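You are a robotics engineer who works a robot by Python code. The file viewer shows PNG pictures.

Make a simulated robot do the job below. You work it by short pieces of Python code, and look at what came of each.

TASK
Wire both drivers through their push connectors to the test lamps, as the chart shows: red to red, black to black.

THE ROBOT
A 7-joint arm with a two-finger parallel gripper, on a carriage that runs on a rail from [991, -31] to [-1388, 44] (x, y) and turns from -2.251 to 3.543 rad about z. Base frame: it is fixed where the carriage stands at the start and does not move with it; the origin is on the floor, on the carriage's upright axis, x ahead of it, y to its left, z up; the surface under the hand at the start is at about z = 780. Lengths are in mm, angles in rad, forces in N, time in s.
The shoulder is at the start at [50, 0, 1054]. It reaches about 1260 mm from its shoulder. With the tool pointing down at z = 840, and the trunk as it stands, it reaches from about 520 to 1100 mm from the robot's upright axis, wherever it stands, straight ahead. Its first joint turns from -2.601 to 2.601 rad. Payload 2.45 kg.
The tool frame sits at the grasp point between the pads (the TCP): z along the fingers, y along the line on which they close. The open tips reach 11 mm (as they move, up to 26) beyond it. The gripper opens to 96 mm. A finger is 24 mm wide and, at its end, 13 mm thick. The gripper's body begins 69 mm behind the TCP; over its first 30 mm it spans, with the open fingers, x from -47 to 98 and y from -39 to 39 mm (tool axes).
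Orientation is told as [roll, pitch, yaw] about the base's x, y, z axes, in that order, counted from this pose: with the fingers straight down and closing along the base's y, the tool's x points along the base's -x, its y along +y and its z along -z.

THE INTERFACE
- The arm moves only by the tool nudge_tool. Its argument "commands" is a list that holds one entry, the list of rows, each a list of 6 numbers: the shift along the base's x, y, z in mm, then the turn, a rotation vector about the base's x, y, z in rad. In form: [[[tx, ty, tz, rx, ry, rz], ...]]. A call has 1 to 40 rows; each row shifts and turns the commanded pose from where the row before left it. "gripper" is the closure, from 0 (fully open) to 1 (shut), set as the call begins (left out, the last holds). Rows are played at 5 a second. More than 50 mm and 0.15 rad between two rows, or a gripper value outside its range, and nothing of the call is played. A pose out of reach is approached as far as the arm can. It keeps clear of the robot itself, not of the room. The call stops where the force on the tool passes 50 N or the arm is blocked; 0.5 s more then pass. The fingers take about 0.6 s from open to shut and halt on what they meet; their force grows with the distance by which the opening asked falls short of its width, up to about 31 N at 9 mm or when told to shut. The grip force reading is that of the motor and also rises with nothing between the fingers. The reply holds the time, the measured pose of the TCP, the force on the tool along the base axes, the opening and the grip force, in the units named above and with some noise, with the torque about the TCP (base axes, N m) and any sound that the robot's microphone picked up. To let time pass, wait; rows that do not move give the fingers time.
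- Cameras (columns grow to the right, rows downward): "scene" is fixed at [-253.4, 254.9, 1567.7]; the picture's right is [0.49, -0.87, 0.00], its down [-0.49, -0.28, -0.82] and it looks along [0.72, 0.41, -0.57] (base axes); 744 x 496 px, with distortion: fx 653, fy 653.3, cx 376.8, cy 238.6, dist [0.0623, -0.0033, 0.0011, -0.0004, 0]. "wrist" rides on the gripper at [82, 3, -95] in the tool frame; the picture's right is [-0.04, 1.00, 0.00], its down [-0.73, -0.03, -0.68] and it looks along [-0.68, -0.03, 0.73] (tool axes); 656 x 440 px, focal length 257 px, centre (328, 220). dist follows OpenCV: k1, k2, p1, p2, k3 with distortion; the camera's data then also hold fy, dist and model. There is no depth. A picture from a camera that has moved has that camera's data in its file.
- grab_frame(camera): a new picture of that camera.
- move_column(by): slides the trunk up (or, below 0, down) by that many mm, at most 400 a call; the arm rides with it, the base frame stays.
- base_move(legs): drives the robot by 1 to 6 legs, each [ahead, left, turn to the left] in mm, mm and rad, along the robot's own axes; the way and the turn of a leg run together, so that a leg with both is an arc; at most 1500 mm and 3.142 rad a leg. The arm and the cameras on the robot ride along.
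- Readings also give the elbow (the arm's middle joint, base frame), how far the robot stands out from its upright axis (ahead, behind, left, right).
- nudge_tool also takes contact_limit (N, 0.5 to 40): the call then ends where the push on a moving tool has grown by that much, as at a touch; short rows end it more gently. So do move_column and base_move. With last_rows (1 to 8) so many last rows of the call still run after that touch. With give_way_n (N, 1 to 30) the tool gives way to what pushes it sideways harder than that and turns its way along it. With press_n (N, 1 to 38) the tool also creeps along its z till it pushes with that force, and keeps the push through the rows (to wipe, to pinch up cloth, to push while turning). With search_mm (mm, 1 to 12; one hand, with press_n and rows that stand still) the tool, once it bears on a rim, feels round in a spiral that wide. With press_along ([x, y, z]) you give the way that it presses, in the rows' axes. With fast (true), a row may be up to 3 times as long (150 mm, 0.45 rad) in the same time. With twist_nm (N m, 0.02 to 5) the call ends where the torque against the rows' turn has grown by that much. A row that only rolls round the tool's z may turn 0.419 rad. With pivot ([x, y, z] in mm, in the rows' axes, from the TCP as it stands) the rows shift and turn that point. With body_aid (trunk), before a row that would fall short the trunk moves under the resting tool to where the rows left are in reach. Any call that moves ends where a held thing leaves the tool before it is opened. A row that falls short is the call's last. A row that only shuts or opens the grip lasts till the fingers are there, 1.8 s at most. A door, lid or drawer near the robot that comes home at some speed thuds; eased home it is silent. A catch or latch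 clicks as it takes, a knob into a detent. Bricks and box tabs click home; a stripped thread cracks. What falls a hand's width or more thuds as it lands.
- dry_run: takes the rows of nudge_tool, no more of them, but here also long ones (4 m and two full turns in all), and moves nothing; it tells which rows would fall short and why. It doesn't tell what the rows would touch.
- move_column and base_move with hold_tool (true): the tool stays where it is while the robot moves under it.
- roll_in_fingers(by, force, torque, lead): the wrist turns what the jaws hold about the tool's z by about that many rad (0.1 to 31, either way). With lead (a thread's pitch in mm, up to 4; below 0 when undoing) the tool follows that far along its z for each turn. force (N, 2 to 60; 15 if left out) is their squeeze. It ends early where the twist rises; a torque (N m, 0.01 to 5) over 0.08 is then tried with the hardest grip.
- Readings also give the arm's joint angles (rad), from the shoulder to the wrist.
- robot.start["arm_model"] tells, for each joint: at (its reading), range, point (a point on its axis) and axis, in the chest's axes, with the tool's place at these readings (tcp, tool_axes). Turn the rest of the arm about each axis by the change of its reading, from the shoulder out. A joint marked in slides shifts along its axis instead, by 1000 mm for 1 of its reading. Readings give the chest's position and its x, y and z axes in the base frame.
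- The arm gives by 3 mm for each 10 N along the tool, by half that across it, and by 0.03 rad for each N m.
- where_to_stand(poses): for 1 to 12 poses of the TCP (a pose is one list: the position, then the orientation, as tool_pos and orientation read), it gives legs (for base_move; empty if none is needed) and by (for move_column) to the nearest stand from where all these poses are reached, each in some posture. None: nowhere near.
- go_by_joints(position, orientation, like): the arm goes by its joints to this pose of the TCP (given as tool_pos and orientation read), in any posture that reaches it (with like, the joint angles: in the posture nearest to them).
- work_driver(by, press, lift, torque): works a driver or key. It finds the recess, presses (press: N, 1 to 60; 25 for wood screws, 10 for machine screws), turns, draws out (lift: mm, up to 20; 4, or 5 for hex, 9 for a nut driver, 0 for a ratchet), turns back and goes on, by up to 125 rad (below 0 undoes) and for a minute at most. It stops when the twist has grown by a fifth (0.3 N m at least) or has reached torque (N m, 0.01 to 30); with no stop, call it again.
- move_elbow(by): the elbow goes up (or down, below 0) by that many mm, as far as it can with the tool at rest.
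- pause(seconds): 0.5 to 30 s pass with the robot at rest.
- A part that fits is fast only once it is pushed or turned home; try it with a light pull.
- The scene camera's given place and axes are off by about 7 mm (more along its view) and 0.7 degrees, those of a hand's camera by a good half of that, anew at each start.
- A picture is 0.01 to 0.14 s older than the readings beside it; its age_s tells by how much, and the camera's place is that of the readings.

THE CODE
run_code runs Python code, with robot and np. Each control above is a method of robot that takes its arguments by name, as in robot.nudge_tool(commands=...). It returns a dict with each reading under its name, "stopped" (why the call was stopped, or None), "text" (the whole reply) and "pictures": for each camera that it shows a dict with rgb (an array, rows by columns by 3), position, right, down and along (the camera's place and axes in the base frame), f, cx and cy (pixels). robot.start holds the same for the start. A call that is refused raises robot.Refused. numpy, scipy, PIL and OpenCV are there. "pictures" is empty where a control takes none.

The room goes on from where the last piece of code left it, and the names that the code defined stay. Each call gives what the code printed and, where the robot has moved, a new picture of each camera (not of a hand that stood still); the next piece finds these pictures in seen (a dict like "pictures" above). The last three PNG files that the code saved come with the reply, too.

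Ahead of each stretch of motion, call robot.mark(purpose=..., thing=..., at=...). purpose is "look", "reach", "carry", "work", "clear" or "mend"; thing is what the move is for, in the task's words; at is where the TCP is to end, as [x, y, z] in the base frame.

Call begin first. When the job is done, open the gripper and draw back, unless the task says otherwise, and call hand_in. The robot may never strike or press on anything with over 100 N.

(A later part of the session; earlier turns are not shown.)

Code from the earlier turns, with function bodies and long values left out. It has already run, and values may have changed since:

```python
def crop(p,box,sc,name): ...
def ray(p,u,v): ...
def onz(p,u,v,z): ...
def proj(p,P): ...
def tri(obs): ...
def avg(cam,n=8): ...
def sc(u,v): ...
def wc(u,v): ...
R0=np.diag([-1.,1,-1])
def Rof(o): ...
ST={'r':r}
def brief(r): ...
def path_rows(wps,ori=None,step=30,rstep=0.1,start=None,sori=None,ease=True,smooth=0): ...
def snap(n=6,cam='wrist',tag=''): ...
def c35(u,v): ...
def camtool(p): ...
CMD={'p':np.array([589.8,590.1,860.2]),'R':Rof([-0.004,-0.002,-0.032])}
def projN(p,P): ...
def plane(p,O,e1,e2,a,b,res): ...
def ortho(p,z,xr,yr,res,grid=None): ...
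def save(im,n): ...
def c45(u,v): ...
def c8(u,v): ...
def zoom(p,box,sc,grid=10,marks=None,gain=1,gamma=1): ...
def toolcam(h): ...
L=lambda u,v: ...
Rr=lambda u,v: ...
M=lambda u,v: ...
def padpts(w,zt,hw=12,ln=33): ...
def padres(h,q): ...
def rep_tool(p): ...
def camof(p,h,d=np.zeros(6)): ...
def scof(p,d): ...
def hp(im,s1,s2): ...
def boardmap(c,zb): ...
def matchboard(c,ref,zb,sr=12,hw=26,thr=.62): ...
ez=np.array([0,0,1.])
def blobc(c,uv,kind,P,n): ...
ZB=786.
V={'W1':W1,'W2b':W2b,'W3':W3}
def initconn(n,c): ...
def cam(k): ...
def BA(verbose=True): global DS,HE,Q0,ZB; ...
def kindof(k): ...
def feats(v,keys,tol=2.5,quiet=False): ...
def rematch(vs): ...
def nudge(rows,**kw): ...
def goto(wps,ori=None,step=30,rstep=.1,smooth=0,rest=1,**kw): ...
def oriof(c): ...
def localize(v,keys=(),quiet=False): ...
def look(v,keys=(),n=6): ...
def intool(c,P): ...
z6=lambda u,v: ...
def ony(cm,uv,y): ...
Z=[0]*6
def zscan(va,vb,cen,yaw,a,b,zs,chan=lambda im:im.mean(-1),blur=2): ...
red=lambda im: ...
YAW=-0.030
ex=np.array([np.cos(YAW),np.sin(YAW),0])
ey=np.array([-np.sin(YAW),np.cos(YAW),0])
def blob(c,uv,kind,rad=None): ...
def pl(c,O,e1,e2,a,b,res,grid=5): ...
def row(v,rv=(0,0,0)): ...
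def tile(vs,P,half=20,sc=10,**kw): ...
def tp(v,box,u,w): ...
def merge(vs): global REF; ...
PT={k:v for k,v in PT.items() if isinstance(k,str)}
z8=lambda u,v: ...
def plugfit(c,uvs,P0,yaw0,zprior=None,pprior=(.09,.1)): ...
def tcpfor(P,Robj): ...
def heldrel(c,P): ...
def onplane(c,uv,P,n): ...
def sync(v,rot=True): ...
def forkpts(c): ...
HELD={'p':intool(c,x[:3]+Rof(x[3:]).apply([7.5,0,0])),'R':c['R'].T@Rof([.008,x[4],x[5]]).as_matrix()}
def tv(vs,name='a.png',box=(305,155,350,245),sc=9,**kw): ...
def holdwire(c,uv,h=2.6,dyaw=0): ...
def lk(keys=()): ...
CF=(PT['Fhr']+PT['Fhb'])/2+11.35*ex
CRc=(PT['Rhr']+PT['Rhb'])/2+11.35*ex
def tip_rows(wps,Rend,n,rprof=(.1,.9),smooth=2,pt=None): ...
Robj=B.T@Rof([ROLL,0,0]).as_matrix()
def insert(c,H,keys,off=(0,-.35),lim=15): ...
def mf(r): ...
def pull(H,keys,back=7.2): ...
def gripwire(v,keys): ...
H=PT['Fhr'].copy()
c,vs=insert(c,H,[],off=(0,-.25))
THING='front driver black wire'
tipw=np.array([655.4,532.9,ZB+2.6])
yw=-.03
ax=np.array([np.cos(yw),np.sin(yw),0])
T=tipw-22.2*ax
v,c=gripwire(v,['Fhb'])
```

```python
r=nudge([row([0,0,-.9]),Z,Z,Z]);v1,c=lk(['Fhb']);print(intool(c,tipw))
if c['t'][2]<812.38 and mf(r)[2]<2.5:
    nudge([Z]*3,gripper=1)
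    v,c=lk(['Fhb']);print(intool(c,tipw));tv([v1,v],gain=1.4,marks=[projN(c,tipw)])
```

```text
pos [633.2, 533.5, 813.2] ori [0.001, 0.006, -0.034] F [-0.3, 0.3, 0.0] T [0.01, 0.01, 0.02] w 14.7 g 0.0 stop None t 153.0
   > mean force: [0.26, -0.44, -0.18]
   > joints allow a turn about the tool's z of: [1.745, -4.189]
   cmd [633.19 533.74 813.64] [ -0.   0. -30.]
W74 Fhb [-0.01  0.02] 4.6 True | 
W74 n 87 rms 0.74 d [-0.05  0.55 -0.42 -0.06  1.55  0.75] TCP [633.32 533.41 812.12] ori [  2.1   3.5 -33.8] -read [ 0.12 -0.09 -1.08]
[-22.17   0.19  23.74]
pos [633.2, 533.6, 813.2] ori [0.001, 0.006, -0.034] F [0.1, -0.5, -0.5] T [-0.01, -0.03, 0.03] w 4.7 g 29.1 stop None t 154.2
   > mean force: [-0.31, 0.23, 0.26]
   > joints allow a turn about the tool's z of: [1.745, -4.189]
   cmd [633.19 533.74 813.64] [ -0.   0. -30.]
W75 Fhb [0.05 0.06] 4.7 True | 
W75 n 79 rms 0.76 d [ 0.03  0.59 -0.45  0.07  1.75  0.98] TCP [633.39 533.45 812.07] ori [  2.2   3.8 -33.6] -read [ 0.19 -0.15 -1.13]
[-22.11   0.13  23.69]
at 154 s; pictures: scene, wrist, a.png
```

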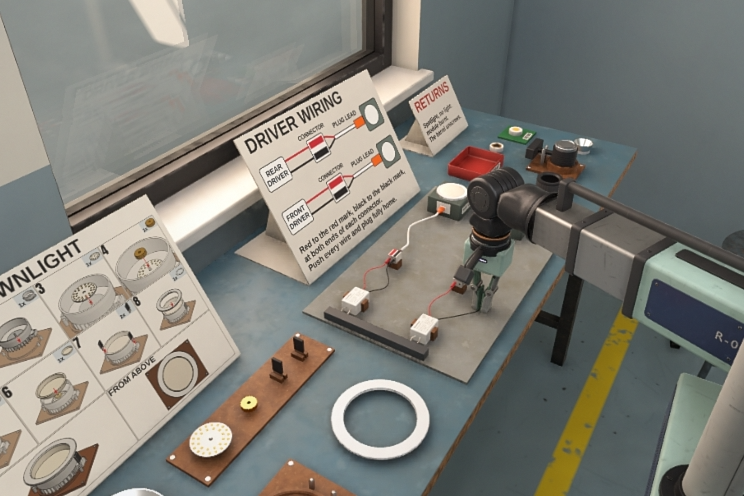

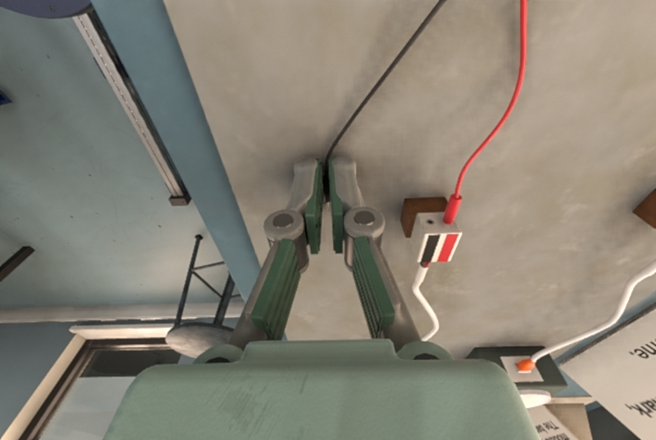

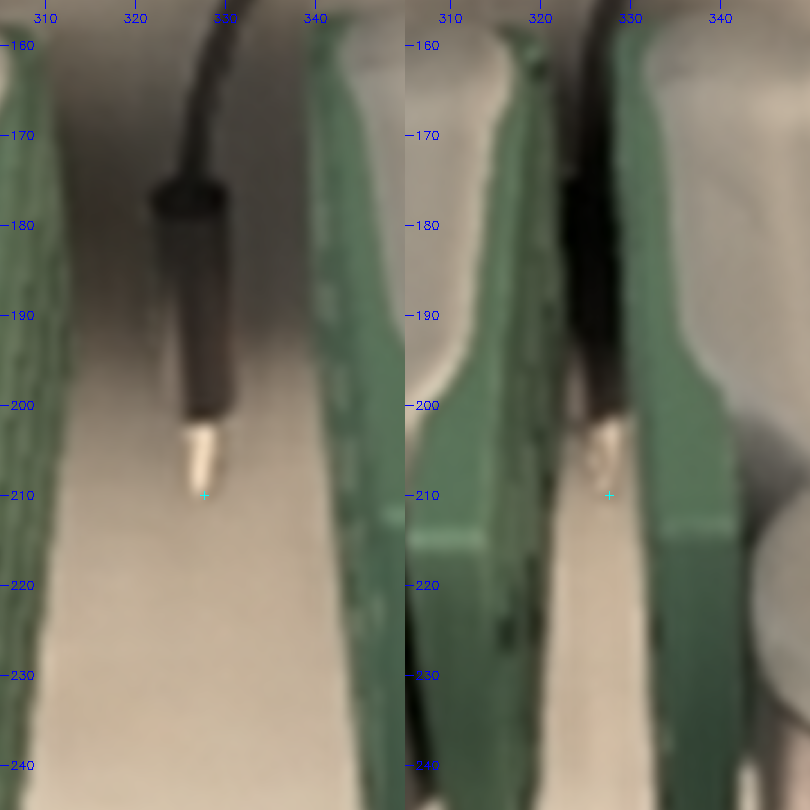

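```python
holdwire(c,(327.3,210.1))
H=PT['Fhb'].copy();P1=H-6*ex-.3*ez;T,o=tcpfor(P1,Robj);print(T,o)
CMD['p']=c['t']+[0,0,.05]
rows,Te=tip_rows([tipw+[-7,8,20],P1-10*ex-3*ey+2*ez,P1],Rof(o),14,rprof=(.15,.92))
d=robot.dry_run(commands=[[list(map(float,q)) for q in rows]])['text'];print(d)
if 'every row is in reach' in d:
    robot.mark(purpose='carry',thing=THING,at=list(map(float,T)))
    r=nudge(rows+[Z]*2)
    v0=v;v,c=lk([]);heldrel(c,H)
    tv([v0,v],gain=1.3,marks=[projN(c,H),projN(c,c['t']+c['R']@HELD['p'])])
```

```text
tip in tool [-22.16  -0.1   23.69]
[620.37 568.09 825.29] [ 0.84  0.   -0.03]
every row is in reach
pos [619.2, 569.2, 826.2] ori [0.842, 0.002, -0.024] F [0.4, 0.0, 0.6] T [0.04, 0.02, -0.01] w 4.7 g 29.3 stop None t 157.5
   > mean force: [-0.14, 0.18, 0.12]
   > joints allow a turn about the tool's z of: [2.094, -3.84]
   cmd [620.37 568.09 825.29] [842.   3. -27.]

W76 n 64 rms 0.9 d [-0.73  0.97 -1.82 -0.36 -0.34 -1.03] TCP [619.57 567.59 825.98] ori [843.6   2.4 -25.7] -read [ 0.37 -1.61 -0.22]
held rel [-6.81 -0.46  0.41] ang [841.  -0.   1.]
at 158 s; pictures: scene, wrist, a.png
```

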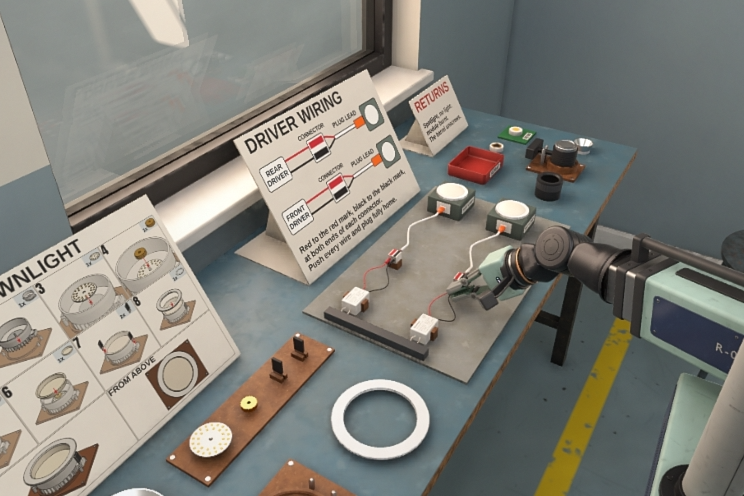

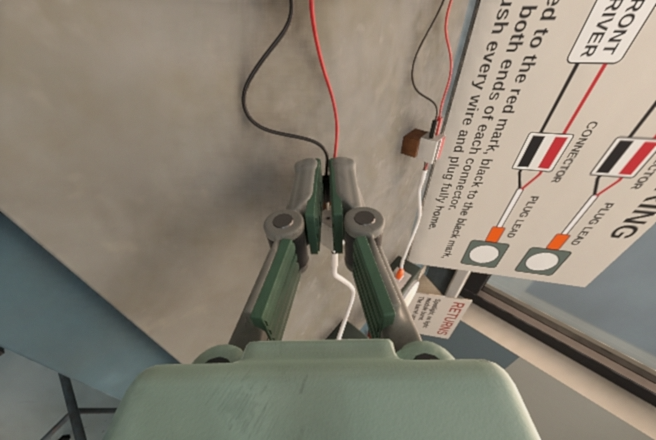

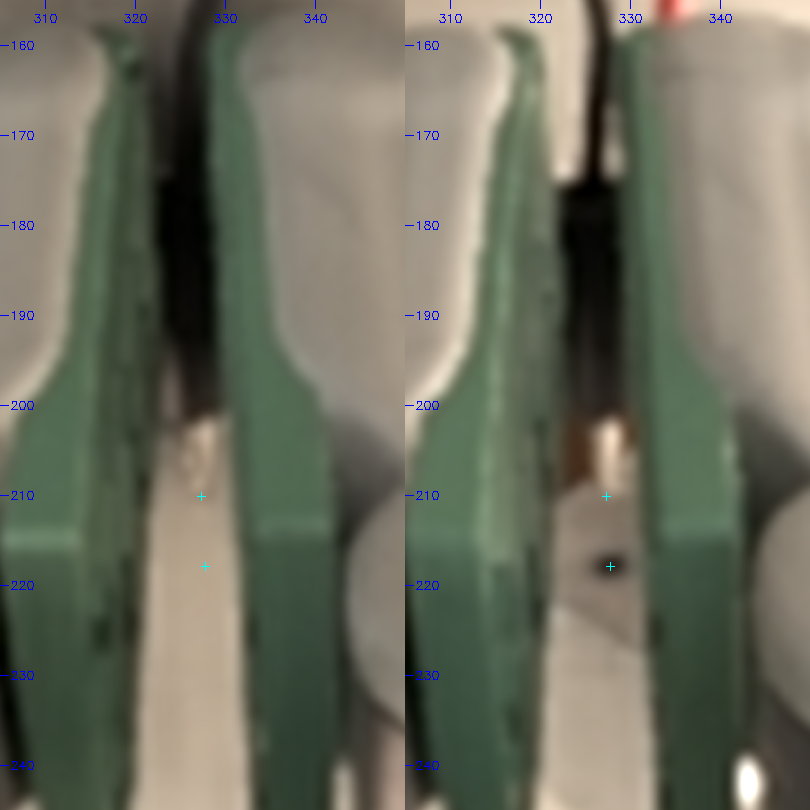

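```python
c,vs=insert(c,H,[],off=(-.1,-.2),lim=16)
if 'snap' in ST['r']['text']:
    v2,c,e=pull(H,[],back=abs(ST['r']['force'][0])/2.4+.6);vs.append(v2)
tv(vs,gain=1.4,gamma=.8)
```

```text
held rel [-6.81 -0.46  0.41] ang [841.  -0.   1.]
pos [623.8, 569.6, 824.1] ori [0.842, 0.002, -0.024] F [0.6, 0.6, -0.3] T [0.0, 0.02, 0.0] w 4.7 g 29.4 stop None t 158.3
   > joints allow a turn about the tool's z of: [2.094, -3.665]
   cmd [624.69 568.32 824.68] [842.   3. -27.]

W77 n 70 rms 0.77 d [-0.45 -0.87  0.01  0.12 -0.11 -0.41] TCP [623.36 568.42 825.1 ] ori [842.9   2.9 -25.7] -read [-0.44 -1.18  1.  ]
held rel [-3.05  0.47 -0.49] ang [841.   0.   1.]
pos [635.6, 567.9, 825.2] ori [0.84, 0.012, -0.014] F [-13.9, -1.5, 0.5] T [-0.02, 0.24, 0.23] w 4.7 g 29.6 stop None t 161.8
   > joints allow a turn about the tool's z of: [2.269, -3.665]
   > heard: snap
   cmd [641.67 567.41 824.88] [842.   3. -27.]

W78 n 62 rms 0.94 d [-0.07 -0.66 -0.4   1.04  0.   -1.27] TCP [635.33 567.26 825.75] ori [841.2  12.4 -14.7] -read [-0.27 -0.64  0.55]
held rel [ 8.6  -0.13 -0.08] ang [839.  10.  12.]
pos [635.3, 568.0, 825.0] ori [0.841, 0.004, -0.023] F [-4.6, -1.7, 2.3] T [0.01, 0.07, 0.07] w 4.7 g 29.0 stop None t 163.1
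   > mean force: [-5.4, -1.44, 2.18]
   > joints allow a turn about the tool's z of: [2.269, -3.665]
   cmd [635.28 567.61 824.88] [842.   3. -27.]
pos [634.5, 567.9, 824.9] ori [0.849, 0.0, -0.024] F [-1.2, 0.5, 5.8] T [0.12, -0.07, 0.04] w 4.7 g 29.8 stop None t 164.0
   > mean force: [-1.63, 0.38, 4.9]
   > joints allow a turn about the tool's z of: [2.094, -3.665]
   cmd [633.28 567.67 824.88] [842.   3. -27.]

W79 n 65 rms 0.94 d [-0.13  0.36 -0.34  0.55  0.82  0.35] TCP [634.89 567.4  825.37] ori [848.5   0.7 -24.7] -read [ 0.39 -0.5   0.47]
held rel [ 8.52 -0.09 -0.07] ang [846.  -2.   2.]
at 164 s; pictures: scene, wrist, a.png
```

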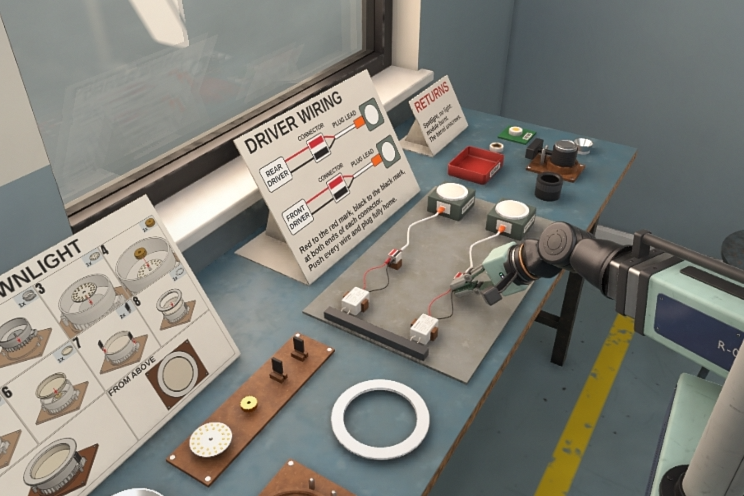

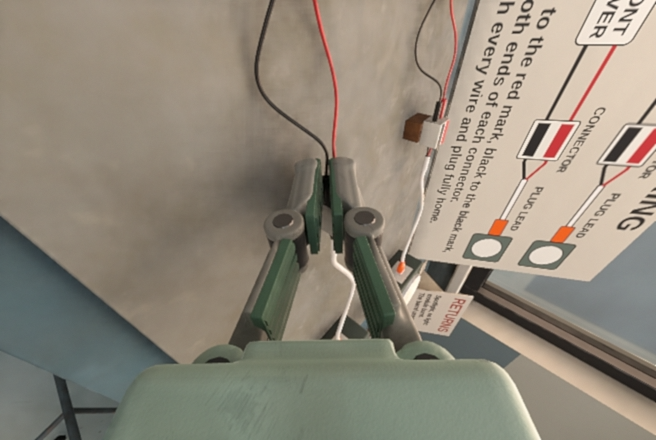

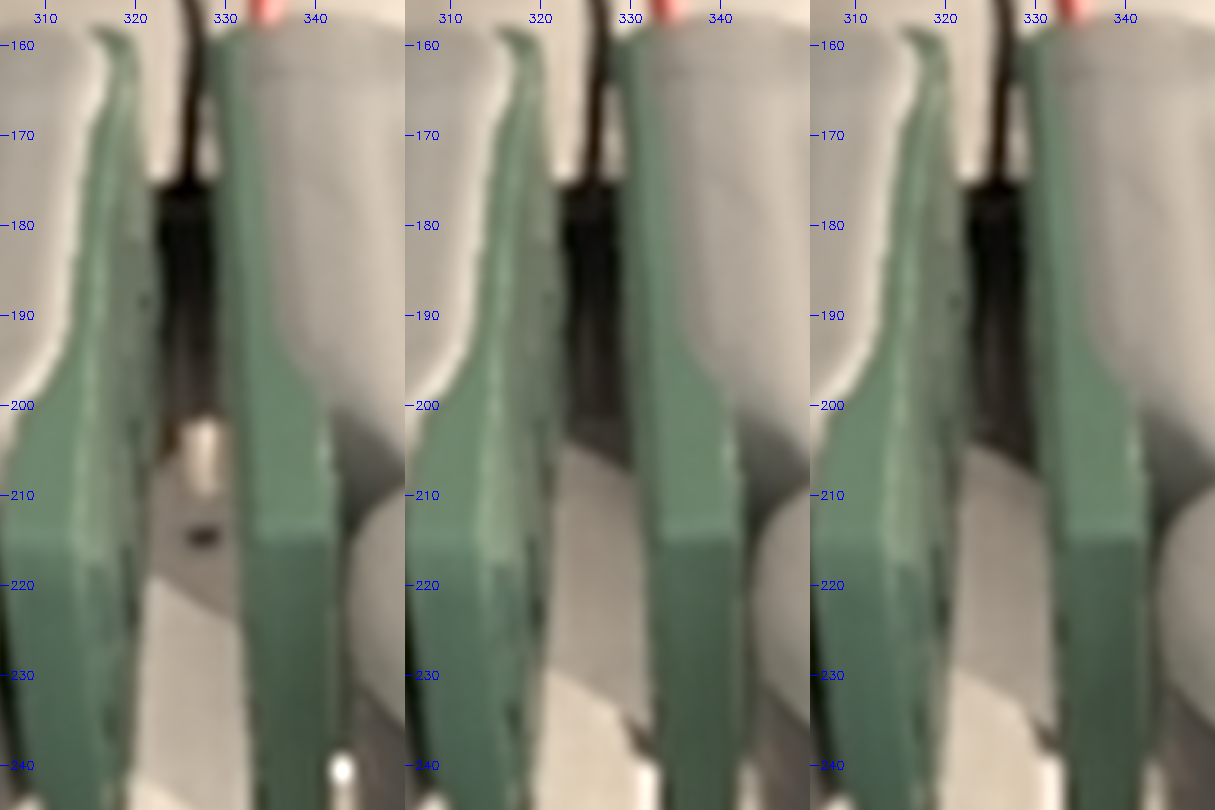

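```python
r=nudge([row(-1.1*ex+.9*ez)]+[Z]*3)
if mf(r)[0]<.7: r=nudge([row(-.6*ex)]+[Z]*3)
v,c=lk([]);e,a=heldrel(c,H)
```

```text
pos [634.1, 568.1, 825.1] ori [0.841, 0.001, -0.027] F [3.0, -2.8, 0.7] T [-0.07, -0.05, -0.07] w 4.7 g 29.6 stop None t 164.9
   > mean force: [2.42, -1.69, 1.14]
   > joints allow a turn about the tool's z of: [2.094, -3.665]
   cmd [632.18 567.7  825.78] [842.   3. -27.]

W80 n 62 rms 0.96 d [ 0.01 -0.53 -1.1   0.75  0.99 -0.  ] TCP [634.42 567.74 825.54] ori [841.4  -0.6 -29.8] -read [ 0.32 -0.36  0.44]
held rel [ 8.15  0.01 -0.  ] ang [839.  -3.  -3.]
at 165 s; pictures: scene, wrist
```

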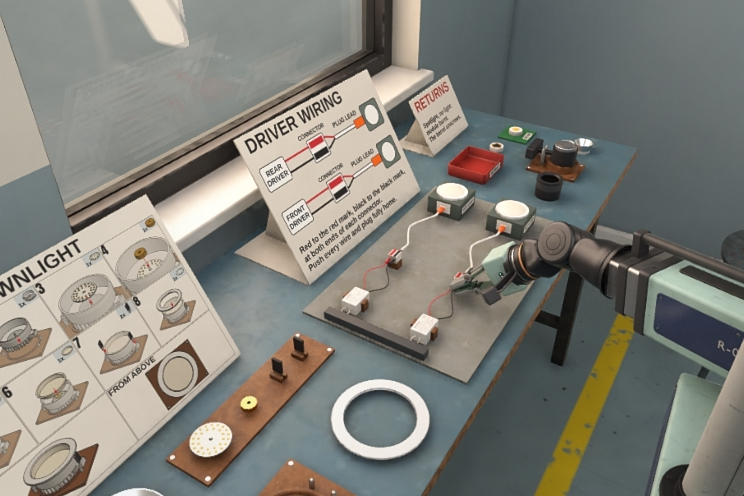

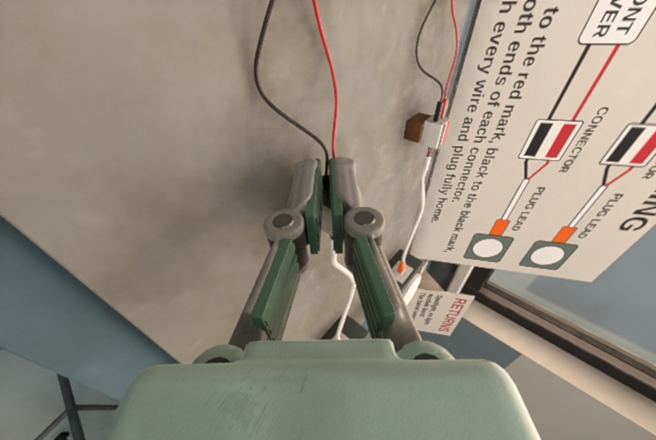

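```python
tz=c['R'][:,2]
robot.mark(purpose='clear',thing=THING,at=[640,600,930])
r=nudge([row(.7*ex),Z],gripper=.84)
CMD['p']=CMD['p']+[1.6,0,-.3]
tip0=CMD['p']+CMD['R'].apply(R0@HELD['p'])
rows,Te=tip_rows([tip0-24*tz-1*ex,tip0+[0,-14,55],[662,600,906]],Rof([0,0,YAW]),13,rprof=(.04,.95));print(Te)
d=robot.dry_run(commands=[[list(map(float,q)) for q in rows]])['text'];print(d)
if 'every row is in reach' in d:
    r=nudge(rows[:8]);r=nudge(rows[8:]+[Z]*2,gripper=0)
    v,c=lk([])
    V['Sf']=avg('scene',8)
    save(np.vstack([pl(c,P,ex,ey,(-60,55),(-20,24),.1) for P in(CRc,CF)]),'a.png')
    save(zoom(V['Sf'],(325,175,545,365),5,grid=0),'b.png')
    save(zoom(c,(240,60,480,350),4,grid=0),'c.png')
```

```text
pos [632.8, 567.9, 825.2] ori [0.841, 0.001, -0.029] F [-0.3, 0.2, -0.8] T [0.0, 0.03, 0.0] w 14.6 g 0.0 stop None t 166.3
   > joints allow a turn about the tool's z of: [2.094, -3.665]
   cmd [632.88 567.68 825.78] [842.   3. -27.]
[639.86 600.76 929.69]
every row is in reach
pos [634.3, 572.2, 898.2] ori [0.273, 0.003, -0.027] F [0.4, 1.1, -0.8] T [-0.02, 0.02, -0.02] w 14.6 g 0.0 stop None t 168.7
   > joints allow a turn about the tool's z of: [1.745, -4.189]
   cmd [635.76 571.26 894.4 ] [273.   1. -29.]
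pos [638.1, 601.7, 930.2] ori [-0.002, 0.007, -0.029] F [0.1, -0.5, -1.1] T [0.01, 0.01, 0.0] w 95.8 g 0.0 stop None t 170.1
   > mean force: [-0.18, -0.07, 0.3]
   > joints allow a turn about the tool's z of: [1.745, -4.189]
   cmd [639.86 600.76 929.69] [  0.   0. -30.]

W81 n 150 rms 0.64 d [ 0.73 -0.14  0.03 -1.28 -1.12 -1.68] TCP [637.82 601.95 931.01] ori [  0.2   5.2 -30.3] -read [-0.28  0.25  0.81]
at 170 s; pictures: scene, wrist, a.png, b.png, c.png
```

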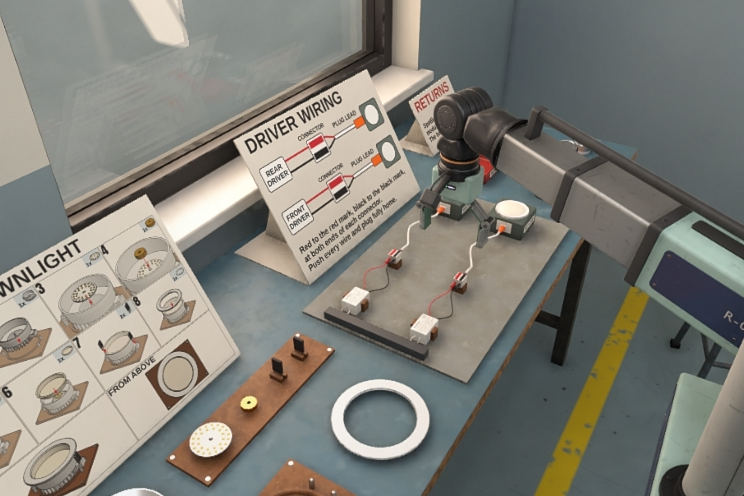

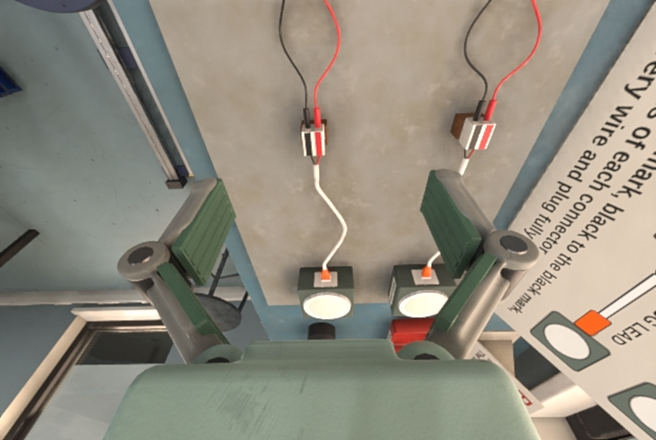

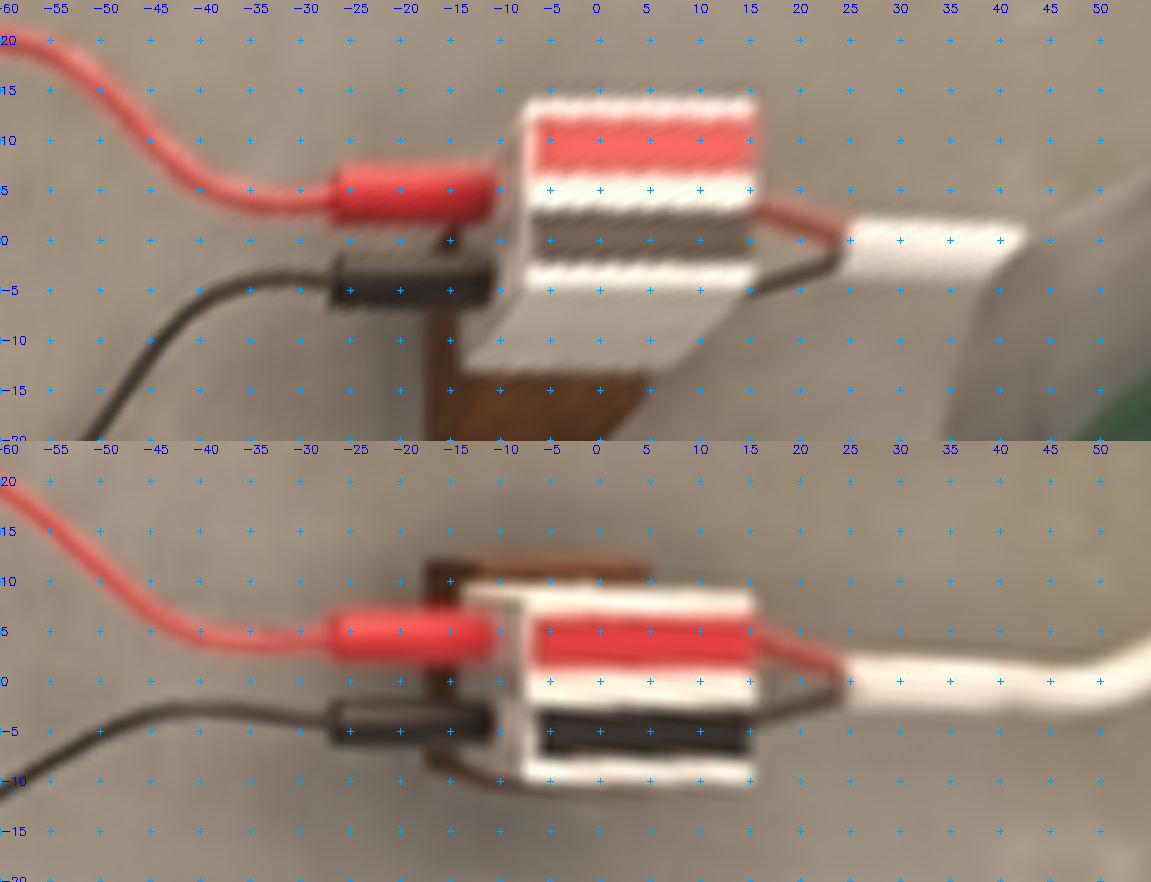

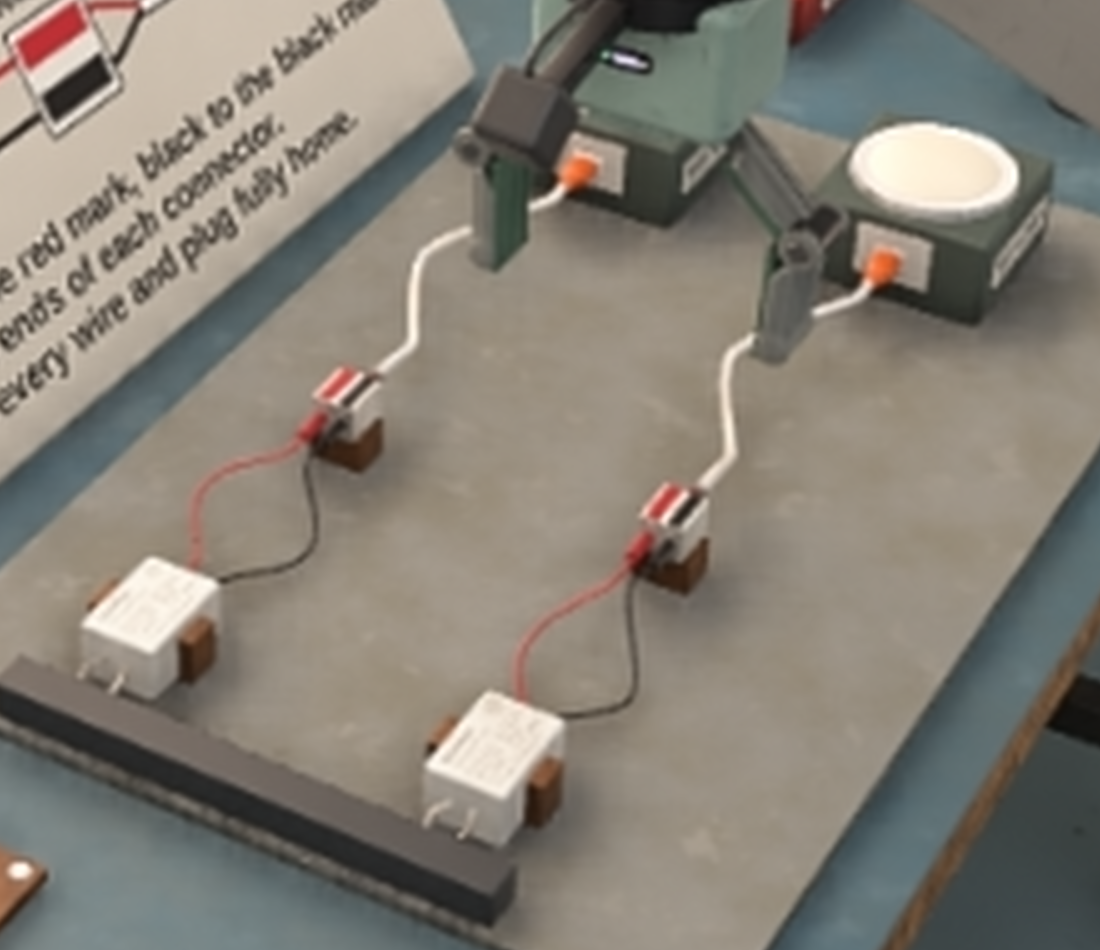

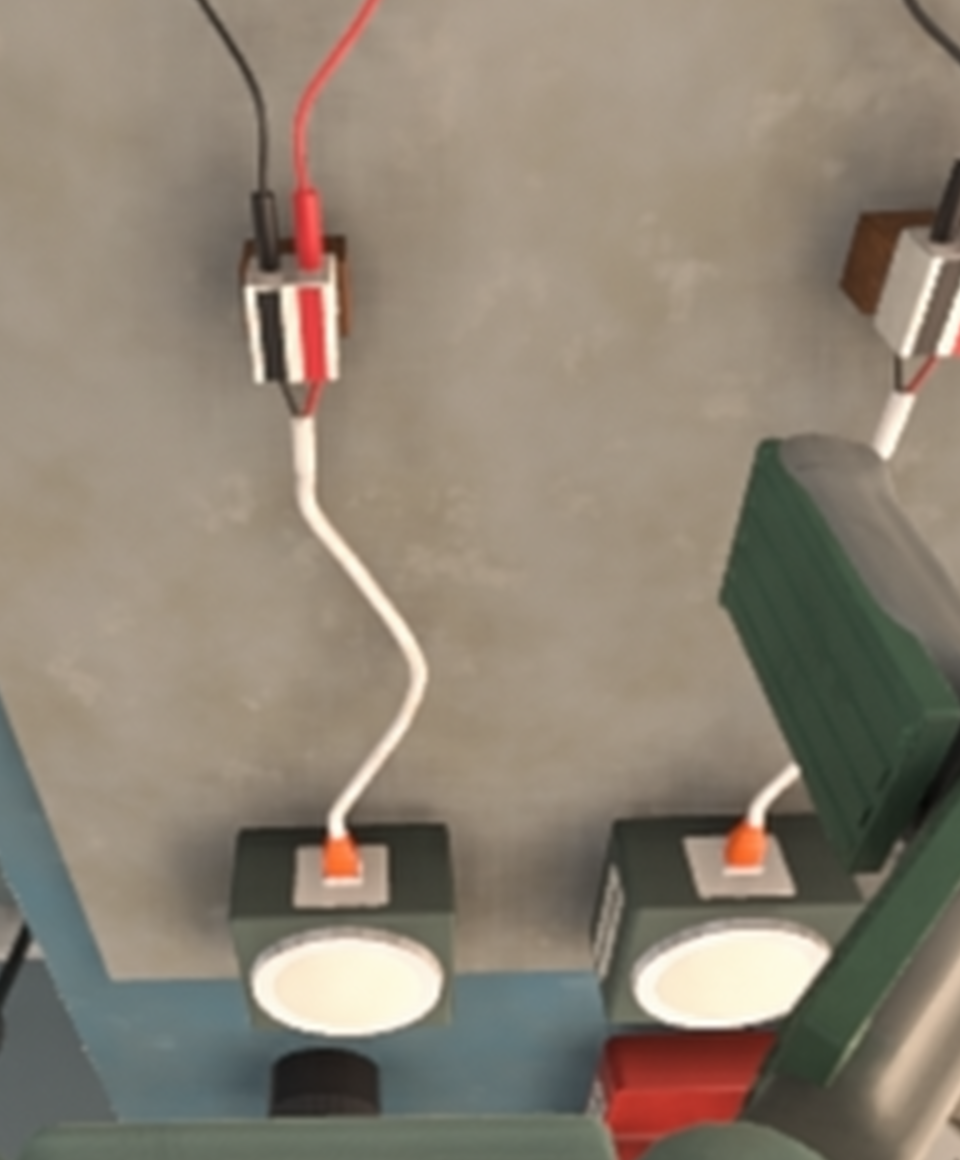

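```python
save(np.vstack([np.hstack([pl(cam(k),PT[s]+4*ez,ex,ey,(-32,14),(-14,14),.09) for s in('Fso','Rso')]) for k in(v,)]+[np.hstack([pl(cam(k),PT[s]+4*ez,ex,ey,(-32,14),(-14,14),.09) for k,s in(('W33','Fso'),('W80','Rso'))])]),'a.png')
for k in('S0','Sf'): print(k,V[k]['rgb'][204:213,505:519].mean((0,1)),V[k]['rgb'][320:330,480:495].mean((0,1)))
save(np.vstack([V['S0']['rgb'],V['Sf']['rgb']]),'b.png')
```

```text
S0 [254.64 246.01 224.35] [165.38 156.61 143.98]
Sf [254.12 241.44 217.5 ] [153.59 144.94 132.03]
at 170 s; pictures: a.png, b.png
```

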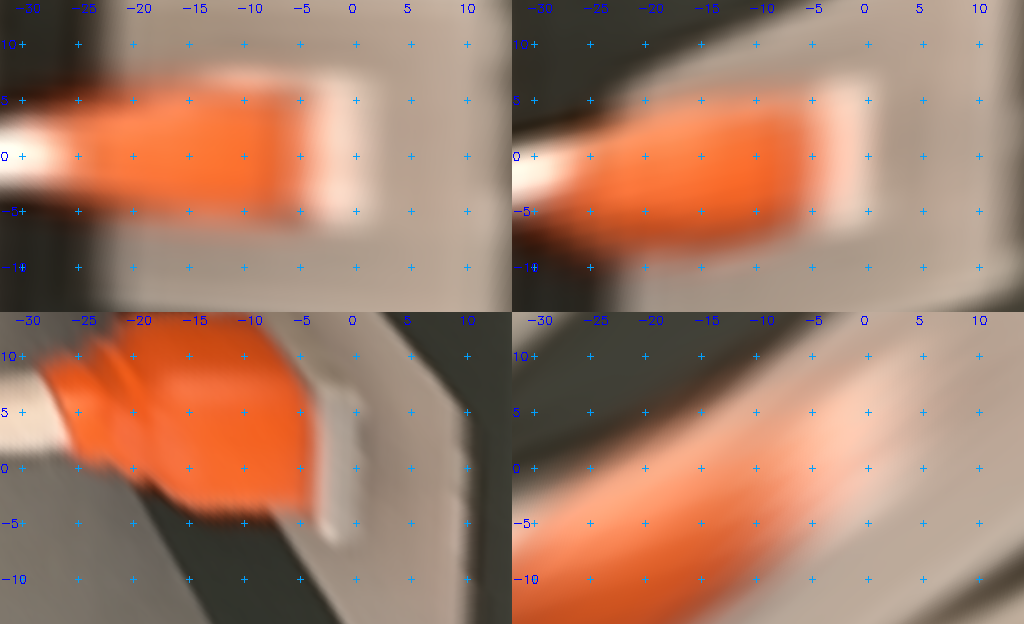

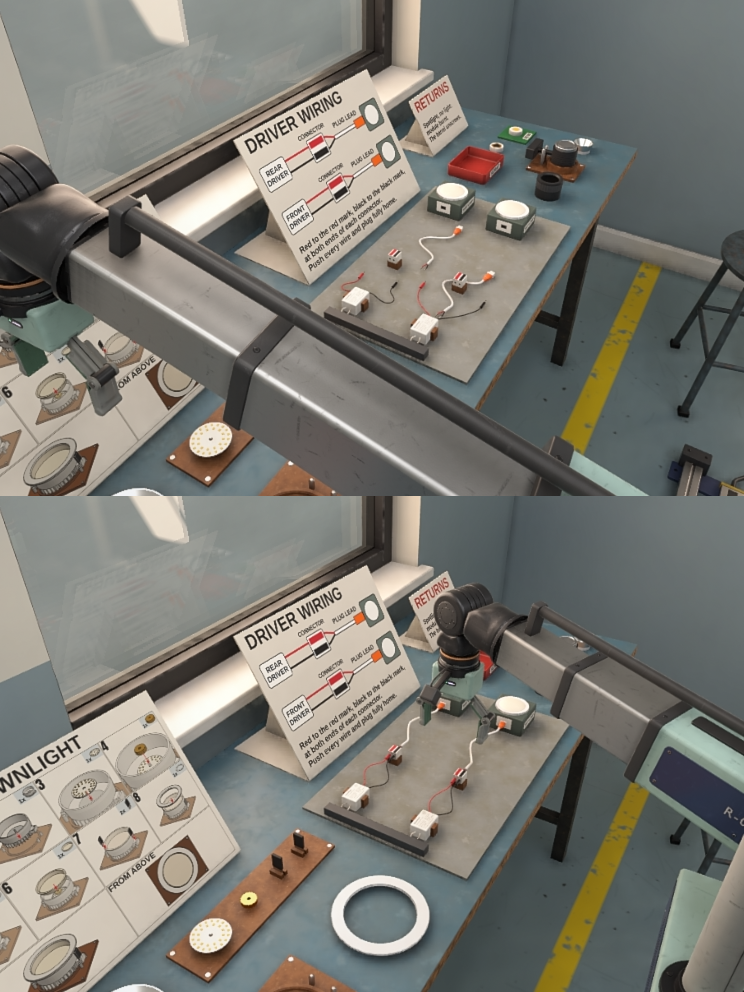

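Request:
hand_in()

```text
Handed in.
```

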